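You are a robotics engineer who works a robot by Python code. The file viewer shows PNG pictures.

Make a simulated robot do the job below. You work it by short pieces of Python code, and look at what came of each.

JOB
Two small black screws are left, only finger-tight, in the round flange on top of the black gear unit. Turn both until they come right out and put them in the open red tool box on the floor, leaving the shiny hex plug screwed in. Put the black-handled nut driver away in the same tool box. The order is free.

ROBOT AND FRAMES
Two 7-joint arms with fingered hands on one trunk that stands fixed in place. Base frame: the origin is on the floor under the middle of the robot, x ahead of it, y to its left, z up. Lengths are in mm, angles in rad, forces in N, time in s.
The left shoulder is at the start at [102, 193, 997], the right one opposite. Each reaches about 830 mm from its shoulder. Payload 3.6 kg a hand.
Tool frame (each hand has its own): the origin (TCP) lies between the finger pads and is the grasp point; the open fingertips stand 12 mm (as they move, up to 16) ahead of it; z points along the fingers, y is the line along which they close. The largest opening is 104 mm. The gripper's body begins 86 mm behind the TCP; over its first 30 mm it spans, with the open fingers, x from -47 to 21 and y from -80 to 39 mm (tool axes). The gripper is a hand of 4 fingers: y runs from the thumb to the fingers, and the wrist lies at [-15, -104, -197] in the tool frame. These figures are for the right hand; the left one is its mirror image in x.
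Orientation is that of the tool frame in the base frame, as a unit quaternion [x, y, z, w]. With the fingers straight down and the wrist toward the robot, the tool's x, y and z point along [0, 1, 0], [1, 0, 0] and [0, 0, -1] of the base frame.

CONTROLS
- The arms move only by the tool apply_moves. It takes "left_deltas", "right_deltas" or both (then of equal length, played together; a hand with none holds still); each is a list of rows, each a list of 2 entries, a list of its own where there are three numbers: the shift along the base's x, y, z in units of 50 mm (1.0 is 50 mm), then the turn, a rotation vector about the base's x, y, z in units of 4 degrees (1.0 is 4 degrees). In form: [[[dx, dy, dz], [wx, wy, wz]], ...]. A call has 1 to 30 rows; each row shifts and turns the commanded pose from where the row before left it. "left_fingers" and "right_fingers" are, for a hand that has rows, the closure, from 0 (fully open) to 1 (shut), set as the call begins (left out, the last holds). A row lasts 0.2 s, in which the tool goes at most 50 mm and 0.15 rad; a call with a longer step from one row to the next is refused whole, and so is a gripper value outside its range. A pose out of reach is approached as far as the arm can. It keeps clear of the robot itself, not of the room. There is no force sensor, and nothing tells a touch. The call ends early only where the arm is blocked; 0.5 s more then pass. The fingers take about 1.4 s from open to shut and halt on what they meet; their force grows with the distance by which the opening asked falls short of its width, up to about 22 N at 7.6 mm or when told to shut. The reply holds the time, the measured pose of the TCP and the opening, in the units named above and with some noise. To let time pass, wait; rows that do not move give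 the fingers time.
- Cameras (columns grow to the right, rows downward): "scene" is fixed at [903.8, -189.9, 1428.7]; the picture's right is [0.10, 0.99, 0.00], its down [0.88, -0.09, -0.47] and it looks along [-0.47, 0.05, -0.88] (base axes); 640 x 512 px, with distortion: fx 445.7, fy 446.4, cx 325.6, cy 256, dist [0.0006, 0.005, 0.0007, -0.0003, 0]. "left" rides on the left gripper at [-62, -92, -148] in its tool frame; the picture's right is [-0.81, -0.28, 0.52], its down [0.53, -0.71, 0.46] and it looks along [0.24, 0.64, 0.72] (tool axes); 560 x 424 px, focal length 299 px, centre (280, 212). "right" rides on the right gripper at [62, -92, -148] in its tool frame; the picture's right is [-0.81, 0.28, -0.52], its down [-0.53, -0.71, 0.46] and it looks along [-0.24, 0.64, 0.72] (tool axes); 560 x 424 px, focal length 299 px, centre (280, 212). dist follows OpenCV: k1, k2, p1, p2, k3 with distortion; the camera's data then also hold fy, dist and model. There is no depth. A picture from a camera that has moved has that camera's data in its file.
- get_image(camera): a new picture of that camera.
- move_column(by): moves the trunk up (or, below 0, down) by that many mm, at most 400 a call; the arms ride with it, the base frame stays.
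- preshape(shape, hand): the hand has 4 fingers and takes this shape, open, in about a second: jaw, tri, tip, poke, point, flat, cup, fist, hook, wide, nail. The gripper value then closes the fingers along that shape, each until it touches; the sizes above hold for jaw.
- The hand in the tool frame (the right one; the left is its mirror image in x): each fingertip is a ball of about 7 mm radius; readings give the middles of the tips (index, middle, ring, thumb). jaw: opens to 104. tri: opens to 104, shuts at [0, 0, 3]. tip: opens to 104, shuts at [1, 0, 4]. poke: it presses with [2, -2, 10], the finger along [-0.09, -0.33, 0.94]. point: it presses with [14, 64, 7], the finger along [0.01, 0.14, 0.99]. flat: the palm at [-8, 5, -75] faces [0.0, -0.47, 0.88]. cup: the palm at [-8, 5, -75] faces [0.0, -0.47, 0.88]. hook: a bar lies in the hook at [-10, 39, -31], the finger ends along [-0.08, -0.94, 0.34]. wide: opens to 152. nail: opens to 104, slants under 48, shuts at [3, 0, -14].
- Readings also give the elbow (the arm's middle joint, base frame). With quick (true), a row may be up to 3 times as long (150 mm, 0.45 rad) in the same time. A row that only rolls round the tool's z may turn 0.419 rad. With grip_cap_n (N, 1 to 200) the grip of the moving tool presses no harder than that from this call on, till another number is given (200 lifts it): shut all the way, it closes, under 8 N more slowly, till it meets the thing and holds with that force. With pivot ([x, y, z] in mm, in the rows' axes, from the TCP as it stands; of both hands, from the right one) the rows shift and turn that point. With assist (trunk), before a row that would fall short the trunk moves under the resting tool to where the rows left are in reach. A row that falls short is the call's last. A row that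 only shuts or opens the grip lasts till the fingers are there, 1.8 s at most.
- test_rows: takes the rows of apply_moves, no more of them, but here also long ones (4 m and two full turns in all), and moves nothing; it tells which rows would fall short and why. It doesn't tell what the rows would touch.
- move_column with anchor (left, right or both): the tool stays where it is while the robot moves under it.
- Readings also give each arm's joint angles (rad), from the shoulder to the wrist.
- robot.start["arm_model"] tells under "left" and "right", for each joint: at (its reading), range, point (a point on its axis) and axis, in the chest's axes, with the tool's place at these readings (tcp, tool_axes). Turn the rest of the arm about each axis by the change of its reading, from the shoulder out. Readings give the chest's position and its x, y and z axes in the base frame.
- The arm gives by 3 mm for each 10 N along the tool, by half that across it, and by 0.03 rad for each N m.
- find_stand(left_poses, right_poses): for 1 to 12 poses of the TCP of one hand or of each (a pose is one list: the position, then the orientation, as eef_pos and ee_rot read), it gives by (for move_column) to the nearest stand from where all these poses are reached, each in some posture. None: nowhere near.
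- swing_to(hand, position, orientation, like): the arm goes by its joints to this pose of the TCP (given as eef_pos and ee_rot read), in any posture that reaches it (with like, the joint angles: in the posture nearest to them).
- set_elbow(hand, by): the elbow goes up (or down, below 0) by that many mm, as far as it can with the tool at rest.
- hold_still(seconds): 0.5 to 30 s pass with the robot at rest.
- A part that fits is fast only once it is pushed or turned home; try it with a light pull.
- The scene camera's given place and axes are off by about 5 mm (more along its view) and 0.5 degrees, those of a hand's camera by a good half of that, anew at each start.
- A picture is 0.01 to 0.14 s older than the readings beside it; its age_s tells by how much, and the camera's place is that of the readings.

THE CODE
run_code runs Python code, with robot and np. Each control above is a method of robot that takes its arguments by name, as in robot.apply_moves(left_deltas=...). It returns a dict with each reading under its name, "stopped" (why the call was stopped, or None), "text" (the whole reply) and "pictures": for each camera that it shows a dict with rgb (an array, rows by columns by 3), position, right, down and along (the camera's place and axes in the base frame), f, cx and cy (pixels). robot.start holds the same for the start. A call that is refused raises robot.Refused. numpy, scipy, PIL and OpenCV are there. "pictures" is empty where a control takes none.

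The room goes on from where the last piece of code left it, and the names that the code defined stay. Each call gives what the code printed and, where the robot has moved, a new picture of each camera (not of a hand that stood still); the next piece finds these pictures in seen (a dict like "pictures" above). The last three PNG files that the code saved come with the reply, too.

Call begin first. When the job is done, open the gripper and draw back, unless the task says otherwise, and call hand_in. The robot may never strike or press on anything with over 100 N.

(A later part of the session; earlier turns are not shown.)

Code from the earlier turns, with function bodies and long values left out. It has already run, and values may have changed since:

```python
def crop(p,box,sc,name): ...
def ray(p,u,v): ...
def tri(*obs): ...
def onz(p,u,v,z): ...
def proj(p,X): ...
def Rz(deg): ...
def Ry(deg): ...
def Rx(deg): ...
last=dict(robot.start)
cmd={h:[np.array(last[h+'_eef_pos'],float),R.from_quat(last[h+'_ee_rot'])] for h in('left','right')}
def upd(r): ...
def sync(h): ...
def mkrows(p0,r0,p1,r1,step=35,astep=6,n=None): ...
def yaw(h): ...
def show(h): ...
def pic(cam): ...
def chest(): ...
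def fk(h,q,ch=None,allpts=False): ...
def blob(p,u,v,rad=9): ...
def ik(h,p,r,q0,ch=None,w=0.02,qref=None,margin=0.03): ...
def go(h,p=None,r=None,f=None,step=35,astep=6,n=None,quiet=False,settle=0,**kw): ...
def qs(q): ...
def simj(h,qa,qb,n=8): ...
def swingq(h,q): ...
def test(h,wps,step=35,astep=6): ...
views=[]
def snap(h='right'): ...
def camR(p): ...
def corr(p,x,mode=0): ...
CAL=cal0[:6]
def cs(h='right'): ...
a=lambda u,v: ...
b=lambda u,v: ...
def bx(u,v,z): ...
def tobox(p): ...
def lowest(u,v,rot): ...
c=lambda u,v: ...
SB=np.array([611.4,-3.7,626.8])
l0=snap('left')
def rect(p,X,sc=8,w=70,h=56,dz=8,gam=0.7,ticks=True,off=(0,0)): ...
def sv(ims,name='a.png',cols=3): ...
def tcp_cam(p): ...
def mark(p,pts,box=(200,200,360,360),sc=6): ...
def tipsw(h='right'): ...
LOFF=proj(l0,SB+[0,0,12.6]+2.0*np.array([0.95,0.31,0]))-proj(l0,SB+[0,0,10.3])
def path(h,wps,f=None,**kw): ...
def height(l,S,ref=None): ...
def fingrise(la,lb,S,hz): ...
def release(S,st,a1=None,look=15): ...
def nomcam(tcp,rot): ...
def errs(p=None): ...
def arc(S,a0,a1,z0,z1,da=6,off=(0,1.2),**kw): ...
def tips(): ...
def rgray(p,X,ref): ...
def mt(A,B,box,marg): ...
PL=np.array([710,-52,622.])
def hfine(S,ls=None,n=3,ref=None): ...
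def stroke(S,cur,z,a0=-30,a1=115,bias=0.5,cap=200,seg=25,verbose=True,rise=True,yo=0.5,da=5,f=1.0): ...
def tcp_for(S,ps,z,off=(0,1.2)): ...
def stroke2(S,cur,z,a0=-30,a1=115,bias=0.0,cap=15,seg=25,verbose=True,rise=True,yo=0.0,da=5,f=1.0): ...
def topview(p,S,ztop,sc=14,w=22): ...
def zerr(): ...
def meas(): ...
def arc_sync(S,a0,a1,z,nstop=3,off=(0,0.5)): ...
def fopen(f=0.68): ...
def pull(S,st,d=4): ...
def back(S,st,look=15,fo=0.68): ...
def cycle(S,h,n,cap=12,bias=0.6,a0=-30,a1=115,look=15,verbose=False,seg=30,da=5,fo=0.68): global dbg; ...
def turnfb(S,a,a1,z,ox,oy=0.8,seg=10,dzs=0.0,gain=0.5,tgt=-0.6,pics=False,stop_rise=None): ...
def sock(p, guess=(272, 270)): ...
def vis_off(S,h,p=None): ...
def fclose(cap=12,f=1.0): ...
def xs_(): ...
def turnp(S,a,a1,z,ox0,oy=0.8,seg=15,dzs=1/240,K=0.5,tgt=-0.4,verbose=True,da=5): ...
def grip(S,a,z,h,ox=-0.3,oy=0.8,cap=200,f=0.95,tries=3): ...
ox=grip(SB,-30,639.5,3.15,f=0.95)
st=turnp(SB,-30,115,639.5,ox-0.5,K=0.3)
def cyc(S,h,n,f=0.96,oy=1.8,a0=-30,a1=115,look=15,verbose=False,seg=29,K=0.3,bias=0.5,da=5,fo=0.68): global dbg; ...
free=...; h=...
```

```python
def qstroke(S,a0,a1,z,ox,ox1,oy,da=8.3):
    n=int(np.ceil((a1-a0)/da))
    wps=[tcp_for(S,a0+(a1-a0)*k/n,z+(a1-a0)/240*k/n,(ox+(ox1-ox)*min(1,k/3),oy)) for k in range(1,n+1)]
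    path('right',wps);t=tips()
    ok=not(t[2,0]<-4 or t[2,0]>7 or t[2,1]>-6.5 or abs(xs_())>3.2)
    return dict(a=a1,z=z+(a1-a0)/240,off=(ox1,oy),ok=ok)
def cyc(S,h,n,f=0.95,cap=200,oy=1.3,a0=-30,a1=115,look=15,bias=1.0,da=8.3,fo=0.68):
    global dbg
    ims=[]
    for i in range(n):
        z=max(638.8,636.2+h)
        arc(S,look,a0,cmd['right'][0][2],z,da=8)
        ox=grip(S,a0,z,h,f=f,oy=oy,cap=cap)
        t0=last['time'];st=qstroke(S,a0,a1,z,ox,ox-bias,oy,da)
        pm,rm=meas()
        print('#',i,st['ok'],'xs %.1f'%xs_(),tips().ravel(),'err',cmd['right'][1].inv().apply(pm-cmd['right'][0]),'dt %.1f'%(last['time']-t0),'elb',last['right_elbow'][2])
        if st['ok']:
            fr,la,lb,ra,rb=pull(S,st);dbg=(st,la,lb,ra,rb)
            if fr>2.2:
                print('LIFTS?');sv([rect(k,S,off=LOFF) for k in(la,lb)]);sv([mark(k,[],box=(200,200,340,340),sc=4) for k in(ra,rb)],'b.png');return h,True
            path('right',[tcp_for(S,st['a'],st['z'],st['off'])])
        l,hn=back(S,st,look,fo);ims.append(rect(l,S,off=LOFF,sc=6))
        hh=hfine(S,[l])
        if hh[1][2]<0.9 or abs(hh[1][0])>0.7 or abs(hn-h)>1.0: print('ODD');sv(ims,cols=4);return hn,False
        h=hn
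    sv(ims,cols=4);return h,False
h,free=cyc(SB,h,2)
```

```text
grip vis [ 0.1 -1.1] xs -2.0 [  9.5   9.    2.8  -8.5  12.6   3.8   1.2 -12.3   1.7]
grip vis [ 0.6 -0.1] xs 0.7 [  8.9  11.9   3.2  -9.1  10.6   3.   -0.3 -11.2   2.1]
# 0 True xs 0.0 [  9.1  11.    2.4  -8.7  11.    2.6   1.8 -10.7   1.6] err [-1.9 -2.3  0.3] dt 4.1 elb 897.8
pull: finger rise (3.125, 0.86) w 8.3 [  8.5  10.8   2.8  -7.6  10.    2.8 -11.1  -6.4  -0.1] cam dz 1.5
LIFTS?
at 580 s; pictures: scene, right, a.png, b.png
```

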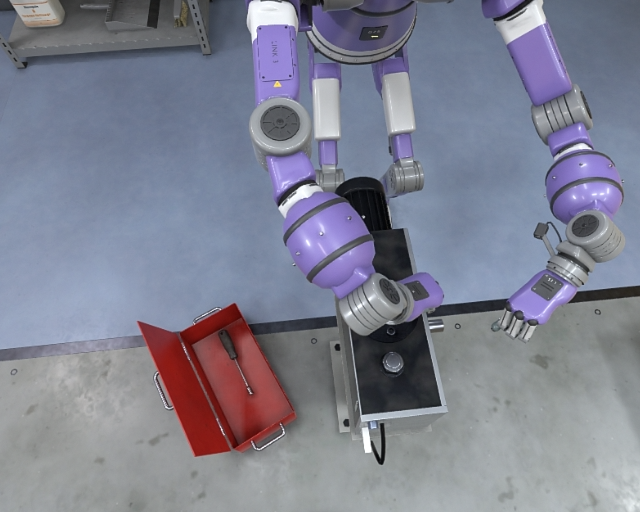

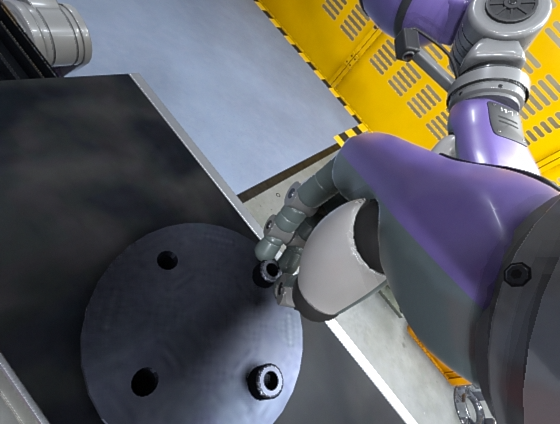

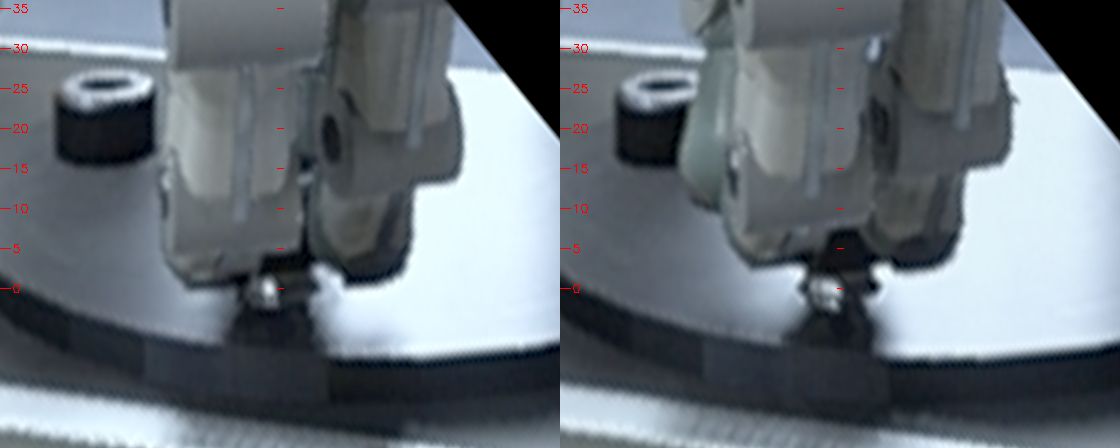

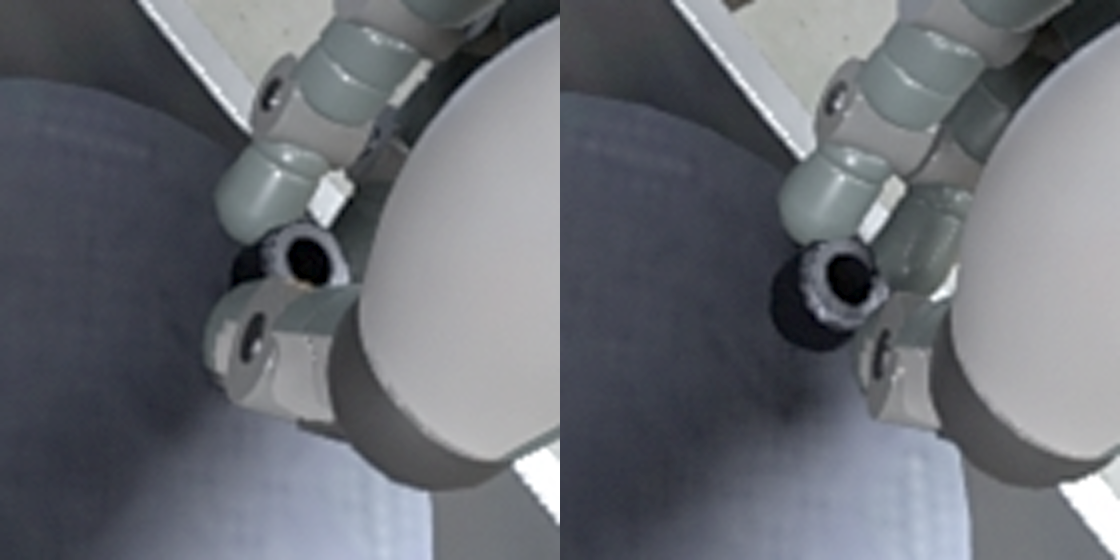

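```python
st=dbg[0]
l,h=back(SB,st)
sv([rect(l,SB,off=LOFF,sc=14,w=40,h=36,dz=8)])
ims=[]
for v in (views[0],views[4],views[5],views[3]):
    v=corr(v,CAL)
    for X in ([611.5,-87,0],[570,-45.4,0]): ims.append((255*(topview(v,X,626.8,sc=14,w=18)/255.)**0.6).astype(np.uint8))
sv(ims,'b.png',cols=4)
```

```text
sync [ 0.9 -0.5 -1.2] [0.08, -0.07, 0.19] sd [0.1 0.9 0.5]
height (4.45, [0.25, 4.45, 0.97, 0.0, 0.97], 0.0)
at 586 s; pictures: scene, right, a.png, b.png
```

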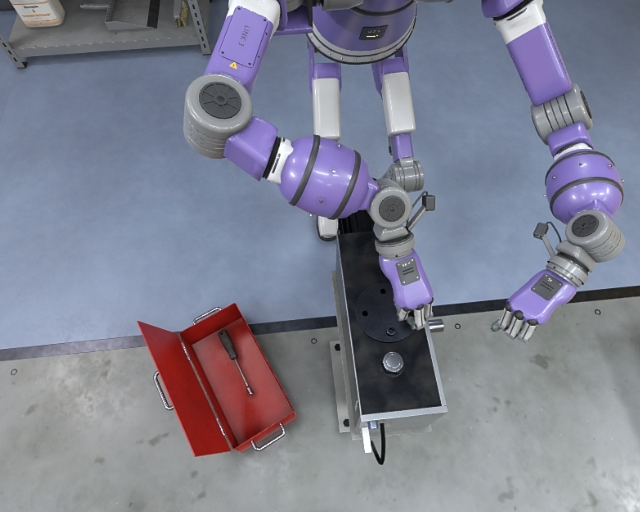

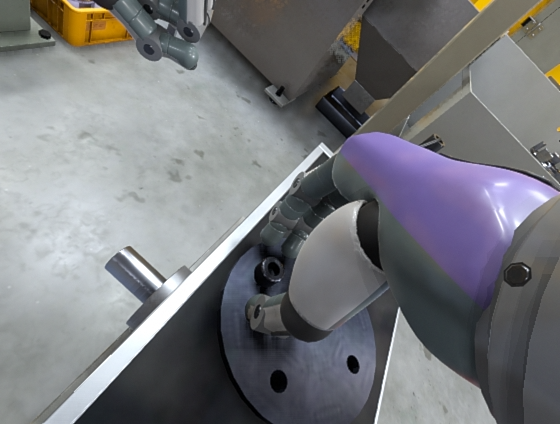

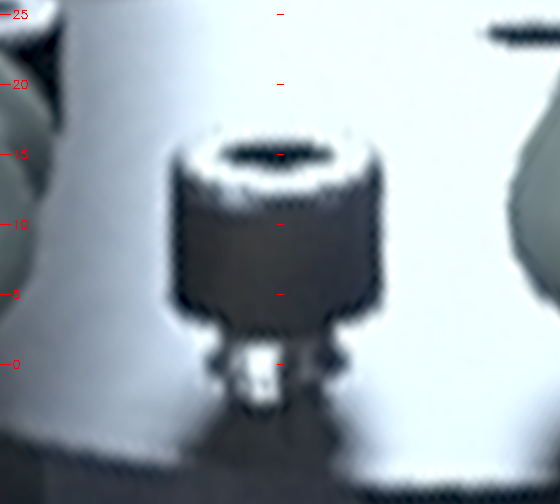

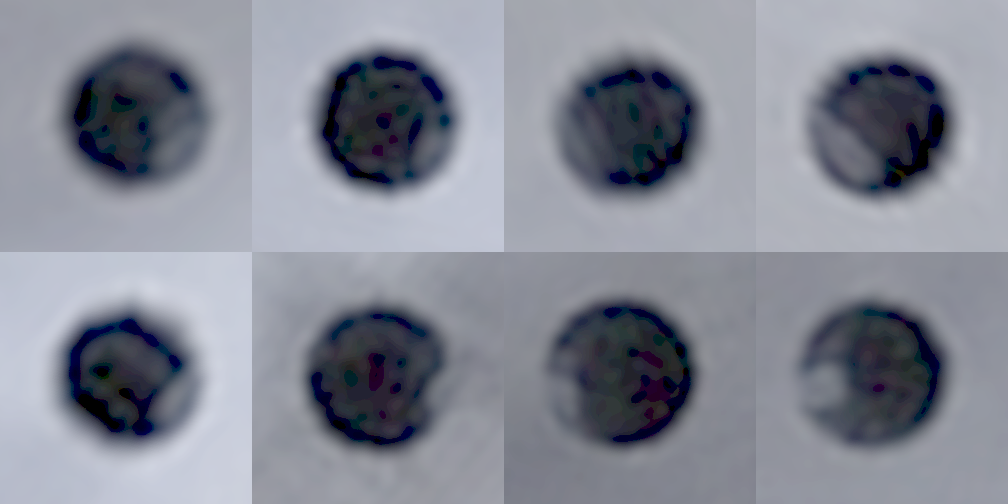

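```python
def cyc(S,h,n,f=0.94,cap=200,oy=1.3,a0=-30,a1=115,look=15,bias=0.8,da=8.3,fo=0.68,minrise=0.2):
    ims=[]
    for i in range(n):
        z=max(638.8,636.2+h)
        arc(S,look,a0,cmd['right'][0][2],z,da=8)
        ox=grip(S,a0,z,h,f=f,oy=oy,cap=cap)
        st=qstroke(S,a0,a1,z,ox,ox-bias,oy,da)
        e=cmd['right'][1].inv().apply(np.array(last['right_eef_pos'])-cmd['right'][0])
        print('#',i,st['ok'],'xs %.1f'%xs_(),tips().ravel(),'err',e,'elb',last['right_elbow'][2])
        l,hn=back(S,st,look,fo);ims.append(rect(l,S,off=LOFF,sc=7,w=50,h=50,dz=12))
        hh=hfine(S,[l])
        if hh[1][2]<0.9 or abs(hh[1][0])>0.6 or not(minrise<hn-h<1.0): print('ODD');sv(ims,cols=4);return hn
        h=hn
    sv(ims,cols=4);return h
h=cyc(SB,h,3)
```

```text
grip vis [-0.6 -0.8] xs -0.1 [  9.3  10.    4.2  -8.7  10.1   3.1  -0.1 -12.3   2.8]
# 0 True xs 1.1 [  8.1  10.8   2.9  -8.5   8.9   2.8  -3.9 -11.8   2.5] err [-3.5  0.7 -1.3] elb 900.9
sync [-0.1  0.3  0.1] [0.06, -0.05, 0.07] sd [0.8 0.3 0.3]
height (4.27, [0.25, 4.27, 0.98, 0.0, 0.97], 0.0)
ODD
at 600 s; pictures: scene, a.png
```

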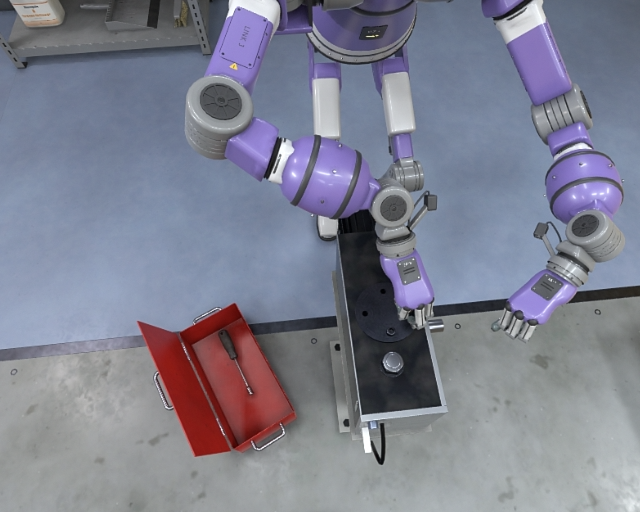

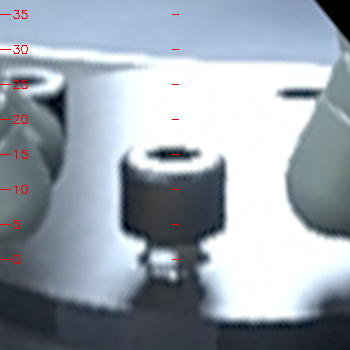

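```python
def lifttest(S,h,a=15,f=0.925,dzs=(0,2,4,6),oy=1.3):
    z=636.2+h
    ox=grip(S,a,z,h,f=f,oy=oy)
    ims=[]
    for d in dzs:
        if d: path('right',[tcp_for(S,a,z+d,(ox,oy))])
        l=pic('left');pm,rm=meas()
        print(d,'z %.1f'%pm[2],tips().ravel(),hfine(S,[l]));ims.append(rect(l,S,off=LOFF,sc=7,w=50,h=50,dz=12))
    sv(ims,cols=4);return dict(a=a,z=z,off=(ox,oy))
st=lifttest(SB,h)
```

```text
grip vis [ 0.7 -0.5] xs -0.9 [  8.3   9.6   4.1  -8.9  11.3   3.7   0.4 -11.7   1.7]
0 z 639.6 [  8.3   9.6   4.1  -8.9  11.3   3.7   0.4 -11.7   1.7] (4.28, [0.38, 4.28, 0.95, 0.0, 0.93], 0.0)
2 z 639.7 [  8.3   9.6   4.1  -8.9  11.3   3.7   0.2 -13.4   2.7] (4.43, [0.62, 4.43, 0.93, 0.0, 0.93], 0.0)
4 z 641.5 [  8.3   9.6   4.1  -8.9  11.3   3.7   0.  -12.2   1.8] (4.43, [0.75, 4.43, 0.87, 0.0, 0.92], 0.0)
6 z 644.1 [  8.1   9.7   3.9  -8.9  11.3   3.7  -1.7 -13.2   2.5] (4.45, [0.75, 4.55, 0.83, 0.1, 0.92], 0.0)
at 605 s; pictures: scene, right, a.png
```

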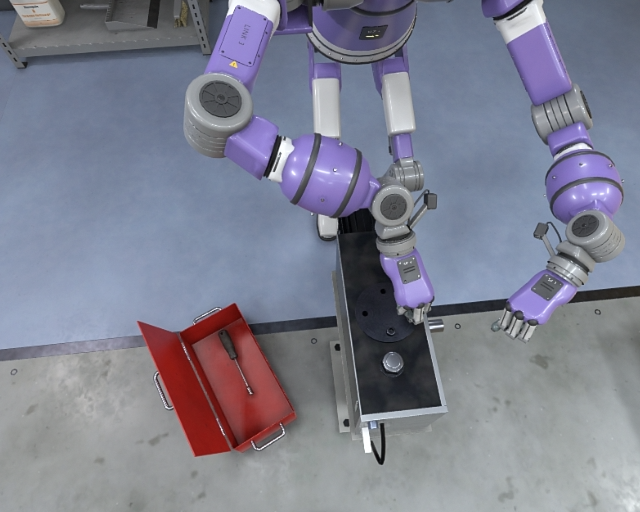

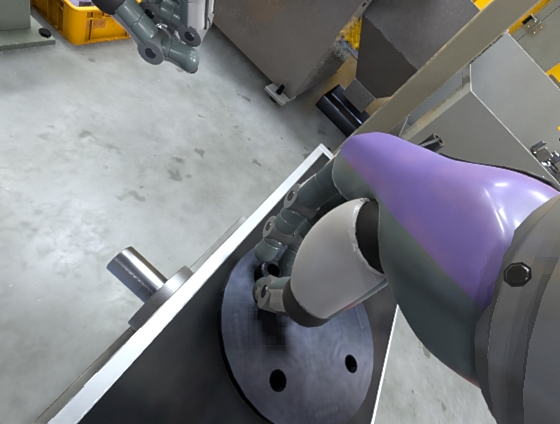

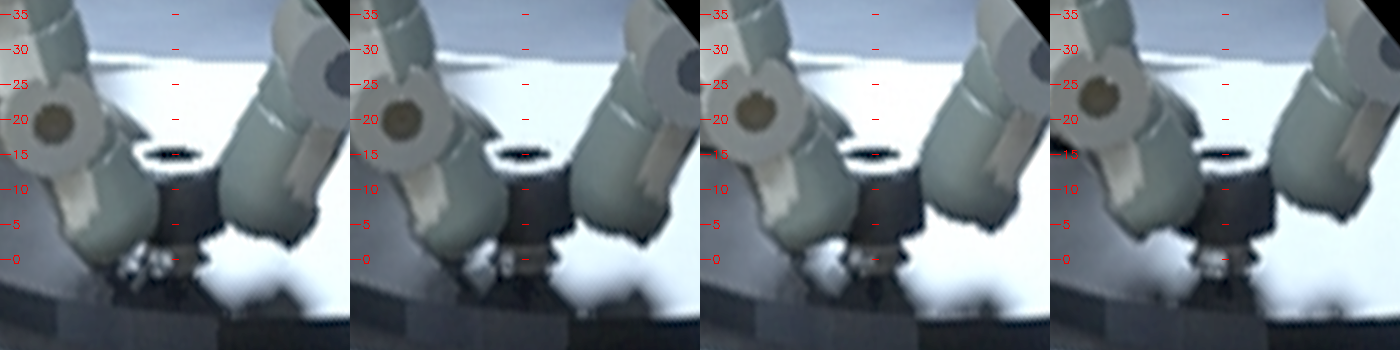

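```python
st['z']=642
l,h=back(SB,st)
h=cyc(SB,h,4,f=0.952,minrise=-0.3,bias=1.0)
```

```text
sync [-0.  -0.2 -0.6] [0.26, 0.04, -0.11] sd [0. 0. 0.]
sync [0.5 0.6 0. ] [-0.51, 0.02, 0.1] sd [0.2 0.3 0. ]
height (4.2, [0.0, 4.2, 0.97, 0.0, 0.96], 0.0)
grip vis [-1.4 -0.5] xs -0.4 [  8.4   9.6   4.7  -9.   10.4   4.6   0.7 -12.1   1.7]
# 0 True xs -1.0 [  9.    8.9   3.6  -7.8  10.7   3.9   1.1 -12.3   1.5] err [-1.1 -1.5  0.5] elb 894.6
sync [ 0.9  0.5 -0.7] [0.2, 0.0, -0.02] sd [0.2 0.7 0.4]
height (4.39, [0.38, 4.39, 0.98, 0.0, 0.97], 0.0)
grip vis [-0.7 -1.3] xs 0.4 [  8.3  11.    3.8  -8.8  10.3   3.2   0.7 -12.3   2.5]
# 1 True xs 0.4 [  8.3  11.    3.8  -8.7  10.3   4.2  -1.8 -13.1   3.2] err [-2.4 -0.7 -1.8] elb 897.2
sync [ 0.5 -0.7 -0.1] [-0.04, -0.3, 0.02] sd [0.5 0.2 0.2]
height (4.45, [0.12, 4.45, 0.97, 0.0, 0.96], 0.0)
grip vis [ 0.4 -1.4] xs -0.1 [  7.8  10.7   3.2  -8.9  10.9   2.2   0.  -12.2   2.2]
# 2 True xs -0.4 [  9.    9.3   2.9 -10.1  10.1   3.5   2.5 -11.5   1.9] err [-1.3 -1.6  0.9] elb 897.5
sync [-0.1 -0.  -1.3] [-0.04, 0.21, 0.01] sd [0.7 0.4 0.1]
height (4.89, [0.12, 4.89, 0.98, 0.0, 0.96], 0.0)
grip vis [-0.2 -0.7] xs -0.1 [  8.2   9.9   4.2  -9.7  10.    3.1   0.9 -11.6   2.2]
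# 3 False xs 2.8 [  8.1  11.2   4.2  -9.4   6.1   2.7  -5.2 -13.2   2.8] err [-3.3  1.5 -0.5] elb 898.2
sync [-0.1  0.  -0.3] [0.12, 0.07, 0.17] sd [0.5 0.6 0.1]
height (5.26, [0.12, 5.26, 0.97, 0.0, 0.95], 0.0)
at 667 s; pictures: scene, right, a.png
```

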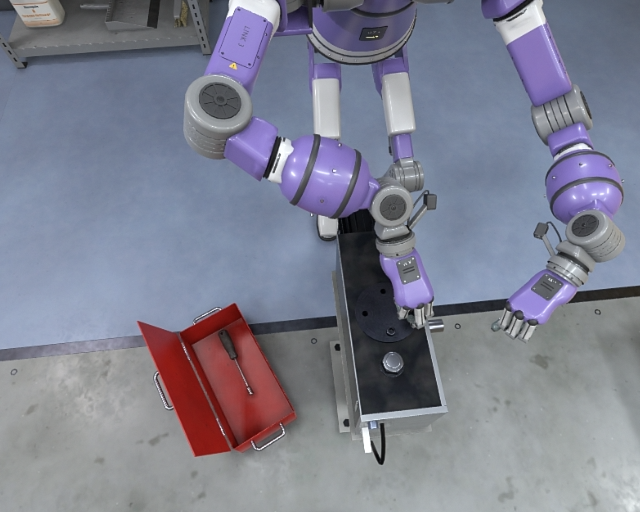

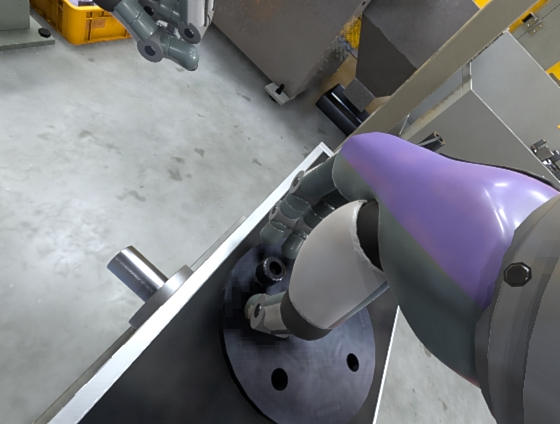

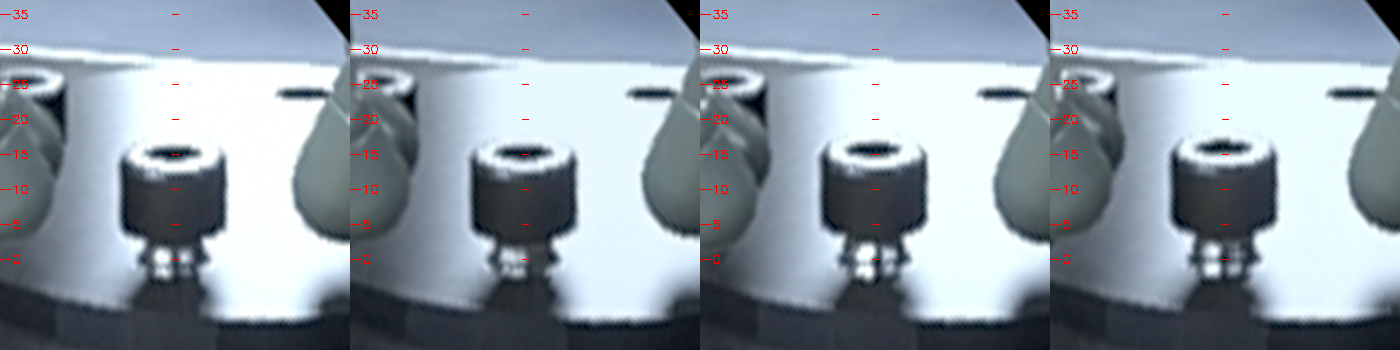

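```python
h=cyc(SB,h,4,f=0.952,minrise=-0.15,bias=1.3)
```

```text
grip vis [ 0.1 -1.5] xs -0.7 [  9.   10.2   3.4  -8.9  11.5   3.9  -0.5 -11.    2.1]
# 0 False xs 2.7 [ 9.5 11.4  4.7 -9.   6.5  2.4 -7.7 -8.3  0.9] err [-3.8  0.1 -0.8] elb 894.7
sync [ 1.5 -0.9 -0.6] [0.06, -0.08, -0.2] sd [0.4 0.6 0.4]
height (5.71, [0.12, 5.71, 0.97, 0.0, 0.97], 0.0)
grip vis [-0.5 -1.1] xs 1.2 [  8.2  11.7   2.9  -8.9   9.5   2.    0.2 -11.    2.5]
grip vis [-0.  -0.6] xs -2.1 [  8.5   9.    4.1  -9.4  12.8   4.4   0.1 -12.9   2.2]
grip vis [ 1.2 -1. ] xs 0.6 [  9.3  10.4   3.7  -8.7   9.3   4.4   0.  -11.3   2.1]
# 1 True xs 1.6 [  9.1  11.1   5.5  -9.1   8.2   5.1   0.  -12.5   2.7] err [-3.3 -1.1 -0.9] elb 898.9
sync [-0.1 -0.6 -1.4] [-0.03, -0.06, 0.28] sd [0.5 0.3 0.4]
height (5.76, [0.25, 5.76, 0.98, 0.0, 0.97], 0.0)
grip vis [-0.6  0.3] xs -1.3 [  8.8   9.4   4.6  -8.   11.7   3.4  -0.1 -12.1   1.9]
# 2 False xs -2.3 [ 8.4  5.8  2.8 -8.2 10.   3.4  8.7 -6.6  1.6] err [1.  1.2 1.7] elb 899.5
sync [ 0.8 -0.2 -0.2] [-0.08, 0.05, -0.04] sd [0.6 0.6 0.2]
height (5.55, [0.12, 5.55, 0.97, 0.0, 0.96], 0.0)
ODD
at 718 s; pictures: scene, a.png
```

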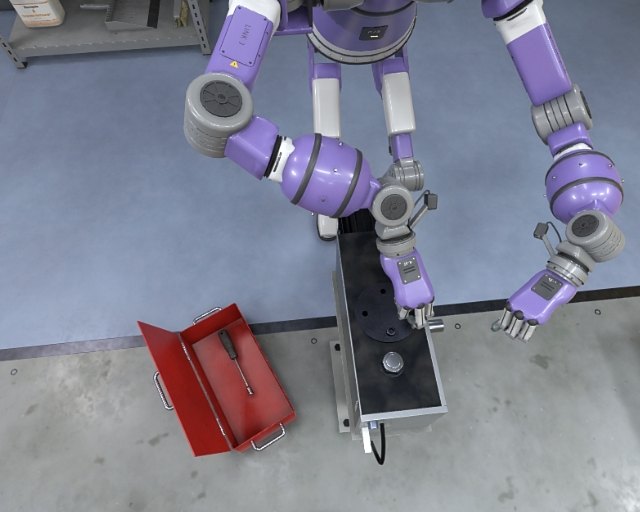

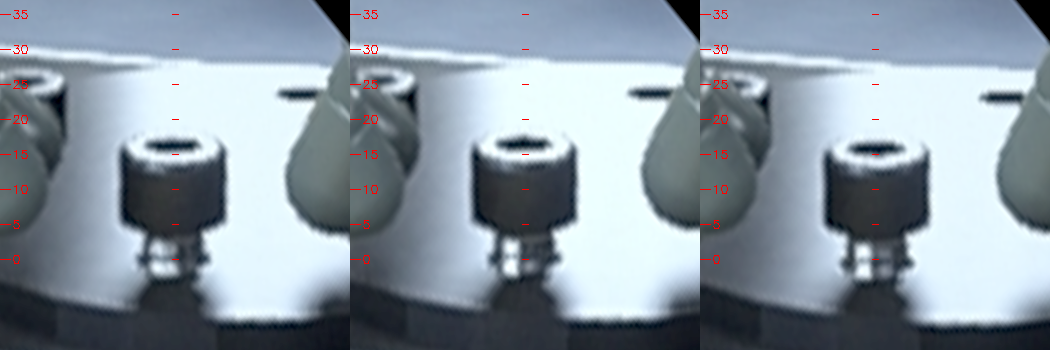

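```python
h=cyc(SB,h,3,f=0.97,minrise=-0.25,bias=1.0)
```

```text
grip vis [-0.4 -1.5] xs -0.8 [  8.5   9.    4.5  -8.4  10.5   3.5   0.  -11.    3.3]
# 0 True xs 2.3 [ 10.3  10.7   5.1  -8.1   6.6   3.   -3.1 -12.    3.4] err [-5.1 -0.3 -1.4] elb 894.9
resync [ 2.6  0.9 -1.3]
sync [-1.9 -0.4  1.5] [0.03, -0.03, -0.11] sd [0.7 0.4 0.9]
height (5.9, [0.0, 5.9, 0.98, 0.0, 0.95], 0.0)
grip vis [-0.8 -0.9] xs -0.3 [  9.2   9.3   5.1  -8.9   9.8   4.4   1.1 -12.    1.7]
# 1 True xs 0.3 [  9.1   8.7   4.2  -8.6   8.1   2.6   1.2 -12.    2.6] err [-1.4  0.3  0.5] elb 898.7
resync [ 1.4  1.1 -2.5]
sync [-1.5 -1.2  0.3] [0.09, 0.09, 0.12] sd [0.9 0.8 0.3]
height (6.23, [0.38, 6.23, 0.97, 0.0, 0.97], 0.0)
grip vis [-0.4  0.5] xs -2.4 [  9.7   7.8   4.3  -8.9  12.1   3.6   1.  -10.2   2.1]
grip vis [ 0.4 -0.3] xs 0.1 [  9.   10.6   2.6  -9.2  10.4   2.7  -0.2 -10.7   1.4]
# 2 False xs 1.1 [ 8.4  9.9  3.9 -9.7  8.   4.  -7.3  1.2 -2.4] err [-5.1  2.2 -5.9] elb 903.0
sync [-0.6  0.5  0. ] [0.03, -0.03, -0.05] sd [0.2 0.2 0.3]
height (6.48, [0.38, 6.48, 0.98, 0.0, 0.97], 0.0)
at 767 s; pictures: scene, a.png
```

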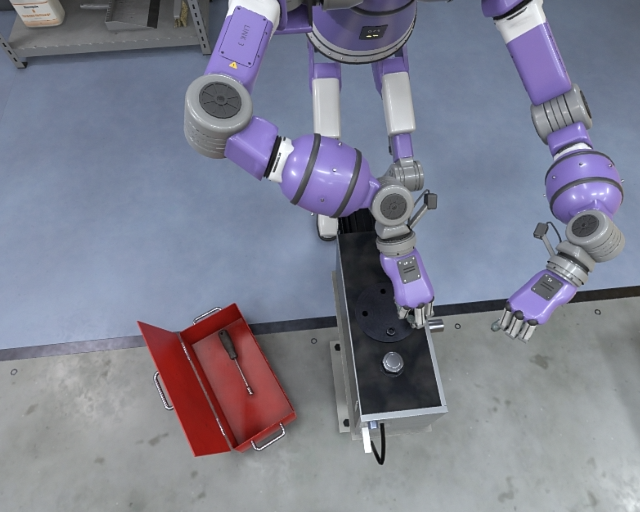

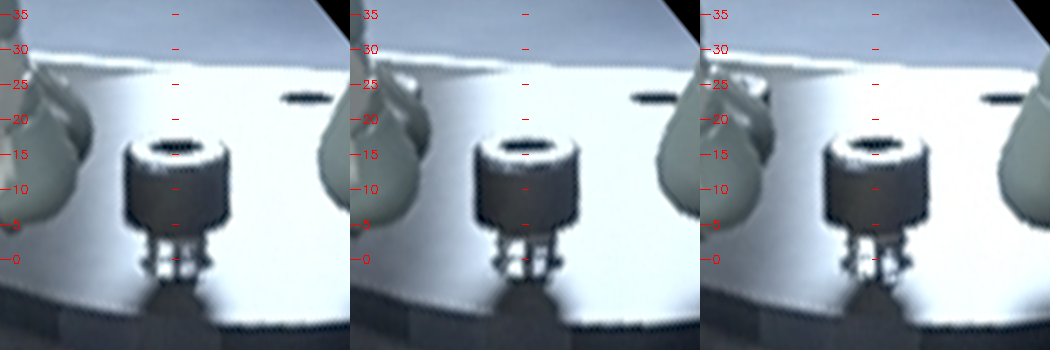

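```python
def back(S,st,look=15,fo=0.68):
    upd(robot.apply_moves(right_deltas=[[[0,0,0],[0,0,0]]]*2,right_fingers=fo))
    pm,rm=meas()
    if np.linalg.norm(pm-cmd['right'][0])>4.5: print('resync',pm-cmd['right'][0]);cmd['right'][0]=pm
    zb=max(st['z']+0.5,640)
    path('right',[tcp_for(S,st['a'],zb,(0,0.8))])
    if abs(st['a']-look)>20: arc_sync(S,st['a'],look,zb,3)
    else: arc_sync(S,st['a'],look-20,zb,1);arc_sync(S,look-20,look,zb,2)
    l=pic('left');hh=hfine(S,[l]);print('height',hh);return l,hh[0]
def cyc(S,h,n,f=0.955,cap=200,oy=1.0,a0=-30,a1=85,look=15,bias=1.0,da=8.3,fo=0.68,minrise=-0.25,zo=635.0):
    ims=[]
    for i in range(n):
        z=max(638.8,zo+h)
        arc(S,look,a0,cmd['right'][0][2],z,da=8)
        ox=grip(S,a0,z,h,f=f,oy=oy,cap=cap)
        st=qstroke(S,a0,a1,z,ox,ox-bias,oy,da)
        e=cmd['right'][1].inv().apply(np.array(last['right_eef_pos'])-cmd['right'][0])
        print('#',i,st['ok'],'xs %.1f'%xs_(),tips().ravel(),'err',e,'elb',last['right_elbow'][2])
        l,hn=back(S,st,look,fo);ims.append(rect(l,S,off=LOFF,sc=7,w=50,h=50,dz=12))
        hh=hfine(S,[l])
        if hh[1][2]<0.9 or abs(hh[1][0])>0.6 or not(minrise<hn-h<1.0): print('ODD');sv(ims,cols=4);return hn
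        h=hn
    sv(ims,cols=4);return h
h=cyc(SB,h,4)
```

```text
grip vis [0.5 1.2] xs 0.8 [  7.2  11.5   2.4  -8.3  10.    2.8   0.1 -11.    2. ]
# 0 True xs 0.1 [ 9.2 10.1  2.6 -8.3 10.   2.8  0.2 -9.8  2.5] err [ 0.2 -2.3  0.8] elb 907.2
sync [ 0.3 -0.9 -0.2] [-0.14, -0.05, -0.06] sd [0.2 0.1 0.9]
height (7.07, [0.38, 7.19, 0.97, 0.12, 0.97], 0.0)
grip vis [ 0.5 -1.2] xs -0.6 [  9.6   9.7   4.1  -8.8  10.8   3.1   0.3 -12.2   1.7]
# 1 True xs -2.2 [  7.8   8.2   3.1  -8.9  12.1   3.2   0.4 -11.7   2.3] err [ 1.2  0.1 -0.8] elb 911.4
sync [ 0.2  0.5 -0.3] [-0.03, 0.09, -0.17] sd [0.4 0.6 0.7]
height (7.02, [0.5, 7.02, 0.97, 0.0, 0.97], 0.0)
grip vis [ 0.5 -0.7] xs 1.1 [  9.4  11.5   3.   -9.5   9.6   3.5   0.2 -10.6   1.4]
grip vis [-0.4 -0.7] xs -0.4 [  7.9  10.2   2.9  -9.2  11.    2.5   0.1 -10.5   2.4]
# 2 True xs -0.1 [ 9.  11.6  2.3 -8.8 11.8  2.4  0.8 -9.2  2.5] err [-1.  -3.4  1.5] elb 912.1
sync [ 0.6 -0.7 -0.7] [0.24, -0.1, -0.09] sd [0.2 0.  0.5]
height (7.44, [0.38, 7.44, 0.98, 0.0, 0.96], 0.0)
grip vis [ 0.4 -0.3] xs 0.4 [  9.3  11.2   2.5  -8.4  10.5   2.8   0.7 -11.8   1.9]
# 3 True xs -2.9 [  7.9   6.9   1.9 -10.3  12.1   4.9   3.6  -8.4   2.3] err [ 2.  -0.3 -0.6] elb 910.8
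sync [ 0.7  0.4 -0.5] [-0.19, 0.01, -0.0] sd [0.2 0.4 0.2]
height (7.66, [0.5, 7.66, 0.97, 0.0, 0.96], 0.0)
at 823 s; pictures: scene, a.png
```

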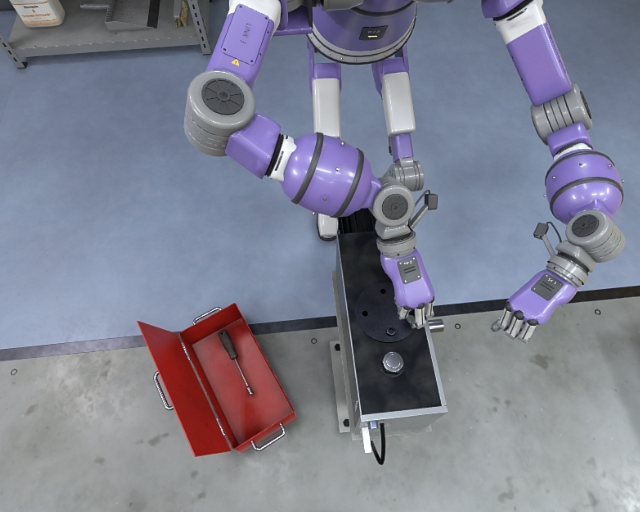

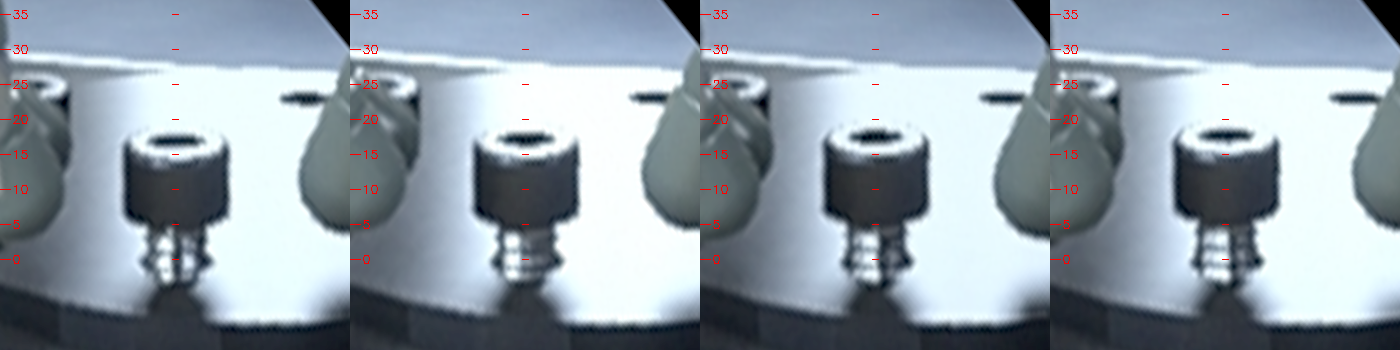

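```python
def hfine(S,ls=None,n=3,ref=None):
    ref=ref or l0
    ls=ls or [pic('left') for _ in range(n)]
    out=[]
    for l in ls:
        a_=mt(rgray(ref,S,ref),rgray(l,S,ref),(-6,6,5,12),(5,4,25))
        b_=mt(rgray(ref,PL,ref),rgray(l,PL,ref),(-15,10,0,25),(3,3,3))
        out.append([a_[0]-b_[0],a_[1],a_[2],b_[1],b_[2]])
    o=np.mean(out,0);return round(float(o[1]-o[3]),2),np.round(o,2).tolist(),round(float(np.std([x[1]-x[3] for x in out])),2)
print(hfine(SB))
h=cyc(SB,h,4,oy=2.2,bias=0.7)
```

```text
(7.65, [0.38, 7.65, 0.97, 0.01, 0.99], 0.0)
grip vis [-0.1 -1.8] xs -1.1 [10.7 10.2  4.  -9.3 12.2  2.7  0.2 -9.4  2.9]
# 0 True xs -1.4 [  9.9   8.5   4.6  -9.8  11.1   3.1   0.5 -10.1   1.6] err [ 0.4  0.3 -0.5] elb 912.7
sync [-0.1 -1.4 -0.5] [-0.05, -0.02, -0.08] sd [0.2 1.  0.2]
height (8.01, [0.12, 7.99, 0.98, -0.02, 0.99], 0.0)
grip vis [ 1.1 -1.2] xs -0.6 [  9.5  11.    2.9 -10.1  12.    2.6  -0.4 -10.1   2. ]
# 1 True xs -0.7 [  8.5   9.7   2.6 -10.2  11.    2.9  -0.4 -10.1   2. ] err [ 0.2 -1.7 -0.4] elb 912.7
sync [ 1.  -0.3  0.7] [0.02, -0.02, -0.14] sd [0.8 0.7 0.7]
height (8.38, [0.12, 8.28, 0.97, -0.1, 0.99], 0.0)
grip vis [ 0.1 -1.9] xs -0.4 [  9.1  11.9   3.6  -9.8  12.7   2.8   0.6 -10.1   1.6]
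# 2 True xs 1.1 [ 9.1 11.9  3.6 -8.8  9.9  2.6  2.1 -8.   1.3] err [-0.4 -1.9  0.2] elb 913.2
sync [ 0.1  0.6 -0.3] [0.19, -0.06, -0.03] sd [0.4 0.8 0.9]
height (8.69, [0.25, 8.51, 0.97, -0.17, 0.98], 0.0)
grip vis [ 1.1 -0.6] xs 0.9 [  9.5  11.1   4.   -8.9   9.4   2.7   0.  -12.6   2.7]
# 3 True xs -0.1 [  9.4  10.4   4.1  -8.4  10.6   5.5   0.6 -13.4   2. ] err [-0.6 -0.2  1.2] elb 914.7
sync [ 0.5 -1.2 -1. ] [-0.3, 0.06, 0.02] sd [0.8 0.2 0.2]
height (8.69, [0.12, 8.82, 0.96, 0.13, 0.98], 0.0)
at 875 s; pictures: scene, a.png
```

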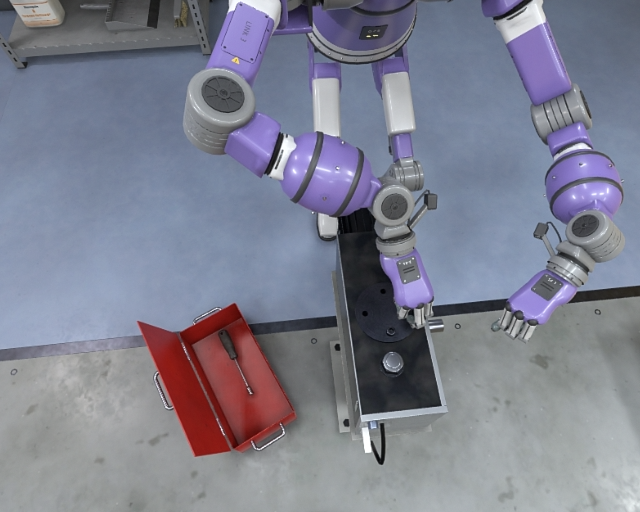

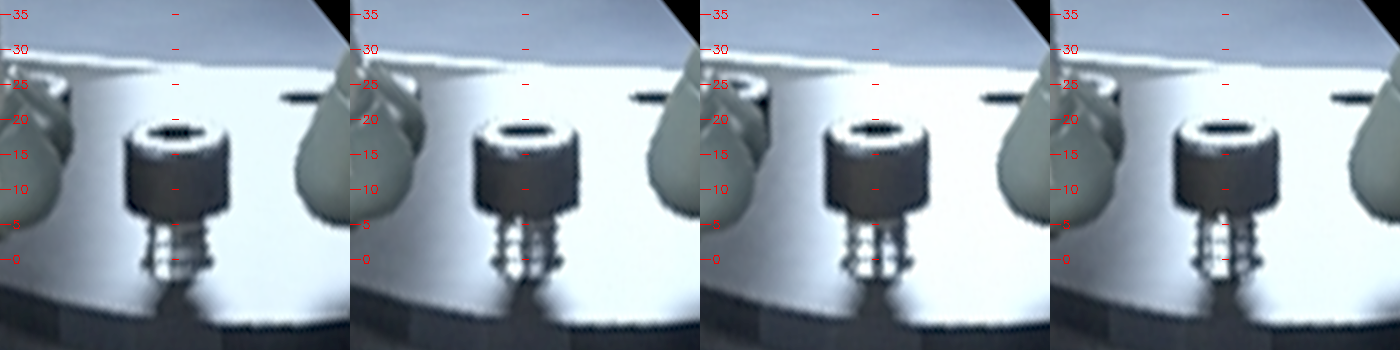

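```python
h=cyc(SB,8.75,4,oy=2.2,bias=0.7,minrise=0.0)
```

```text
grip vis [ 0. -2.] xs 0.9 [  9.8  12.5   4.5  -8.7  10.9   3.8   1.  -11.4   2. ]
# 0 True xs 0.4 [  8.6  10.5   5.   -8.5   9.8   4.2  -2.7 -10.8   2.5] err [-1.5  0.2  1.3] elb 908.9
sync [ 0.4 -0.3 -1.1] [0.11, 0.12, -0.16] sd [0.2 0.3 0.5]
height (8.85, [0.5, 9.04, 0.97, 0.19, 0.98], 0.0)
grip vis [ 0.5 -0.6] xs 0.3 [  9.   11.9   4.2  -8.6  11.4   4.5   0.4 -10.6   1.8]
# 1 True xs 0.1 [  7.7  10.2   3.   -9.8  10.1   4.4  -0.7 -12.5   3.1] err [-0.4  1.3 -1. ] elb 912.5
sync [-0.   0.7 -0.6] [0.16, 0.1, -0.15] sd [0.  0.3 0.8]
height (9.11, [0.12, 8.76, 0.97, -0.35, 0.98], 0.0)
grip vis [-0.7  0.5] xs 1.3 [  8.6  12.2   3.8  -8.5   9.8   3.9  -0.8 -10.4   1.6]
grip vis [-0.7 -0.4] xs -0.1 [  9.   10.8   3.   -8.9  10.9   3.7  -0.7 -10.    1.9]
# 2 False xs -3.3 [ 7.5  7.   1.6 -9.2 12.9  4.5  4.  -8.   1.7] err [ 2.4 -0.9 -0.6] elb 914.0
sync [0.  0.5 0.6] [0.15, -0.2, 0.01] sd [0.4 0.2 0.2]
height (8.9, [0.12, 8.85, 0.96, -0.05, 0.99], 0.0)
ODD
at 917 s; pictures: scene, a.png
```

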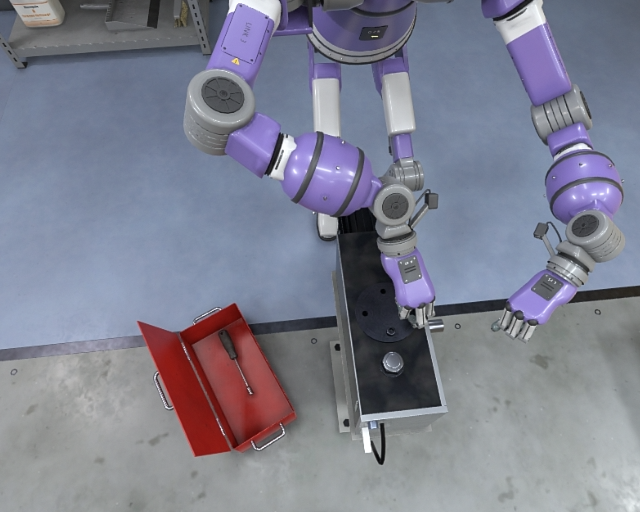

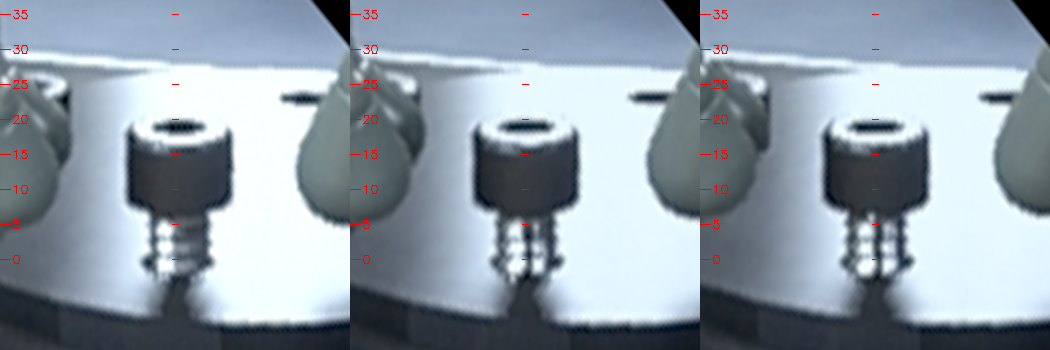

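```python
def lifttest(S,h,a=15,f=0.925,dzs=(0,2,4),oy=1.3):
    z=635.0+h
    ox=grip(S,a,z,h,f=f,oy=oy,tries=1)
    ims=[];hs=[]
    for d in dzs:
        if d: path('right',[tcp_for(S,a,z+d,(ox,oy))])
        l=pic('left');pm,rm=meas();hh=hfine(S,[l]);hs.append(hh[0])
        print(d,'z %.1f'%pm[2],tips().ravel(),hh);ims.append(rect(l,S,off=LOFF,sc=7,w=50,h=50,dz=12))
    sv(ims,'lift.png',cols=4);return dict(a=a,z=z+dzs[-1],off=(ox,oy),free=hs[-1]-hs[0]>1.5)
st=lifttest(SB,8.9)
if not st['free']:
    st['z']-=3;l,h=back(SB,st)
    h=cyc(SB,h,3,oy=2.2,bias=0.7,f=0.96)
```

```text
grip vis [ 0.3 -1. ] xs -0.7 [  7.7  10.2   2.6  -8.6  11.4   2.9   0.6 -11.1   2.6]
0 z 641.3 [  7.7  10.2   2.6  -8.6  11.4   2.9   0.6 -11.1   2.6] (8.91, [0.25, 8.84, 0.94, -0.06, 0.99], 0.0)
2 z 644.4 [  7.7  10.2   2.6  -8.8  10.4   4.3   0.  -13.5   2.5] (9.91, [-0.12, 9.91, 0.94, -0.0, 0.99], 0.0)
4 z 647.6 [  7.7  10.2   2.6  -7.4  10.5   4.3   0.  -13.5   2.5] (13.15, [-0.12, 13.17, 0.92, 0.02, 1.0], 0.0)
at 922 s; pictures: scene, right, lift.png
```

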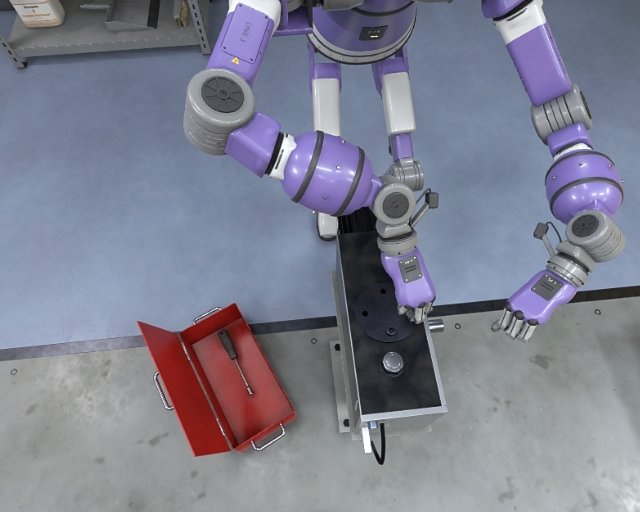

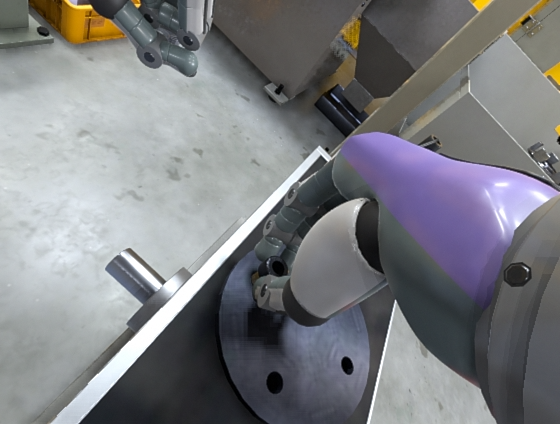

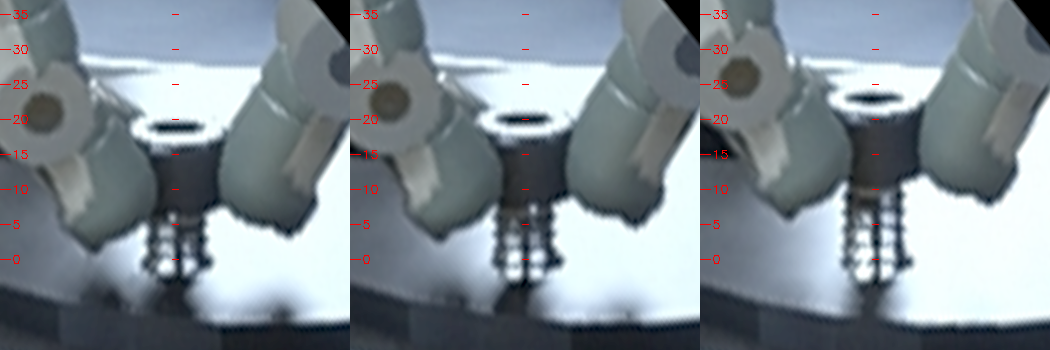

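```python
ims=[];ims2=[]
for k in range(3):
    upd(robot.hold_still(seconds=5));l=pic('left');print(tips().ravel(),hfine(SB,[l]));ims.append(rect(l,SB,off=LOFF,sc=7,w=50,h=50,dz=16));ims2.append(mark(pic('right'),[],box=(240,230,310,310),sc=5))
path('right',[tcp_for(SB,15,st['z']+2,st['off']),tcp_for(SB,15,st['z']+4,st['off'])])
l=pic('left');print(tips().ravel(),hfine(SB,[l]));ims.append(rect(l,SB,off=LOFF,sc=7,w=50,h=50,dz=16));ims2.append(mark(pic('right'),[],box=(240,230,310,310),sc=5))
sv(ims,cols=4);sv(ims2,'b.png',cols=4)
```

```text
[  7.3  11.2   2.8  -8.6  11.6   4.6  -1.2 -12.9   2.5] (12.68, [0.12, 12.68, 0.93, -0.0, 0.99], 0.0)
[  7.3  11.2   2.8  -8.6  11.6   4.6  -1.2 -12.9   2.5] (12.7, [0.12, 12.72, 0.93, 0.02, 0.99], 0.0)
[  8.    9.2   4.2  -8.    9.6   3.3   0.2 -12.7   1.4] (12.66, [0.38, 12.67, 0.95, 0.01, 0.99], 0.0)
[  8.    9.2   4.2  -8.    9.6   3.3   0.2 -12.7   1.4] (16.99, [0.38, 16.73, 0.93, -0.26, 0.98], 0.0)
at 938 s; pictures: scene, right, a.png, b.png
```

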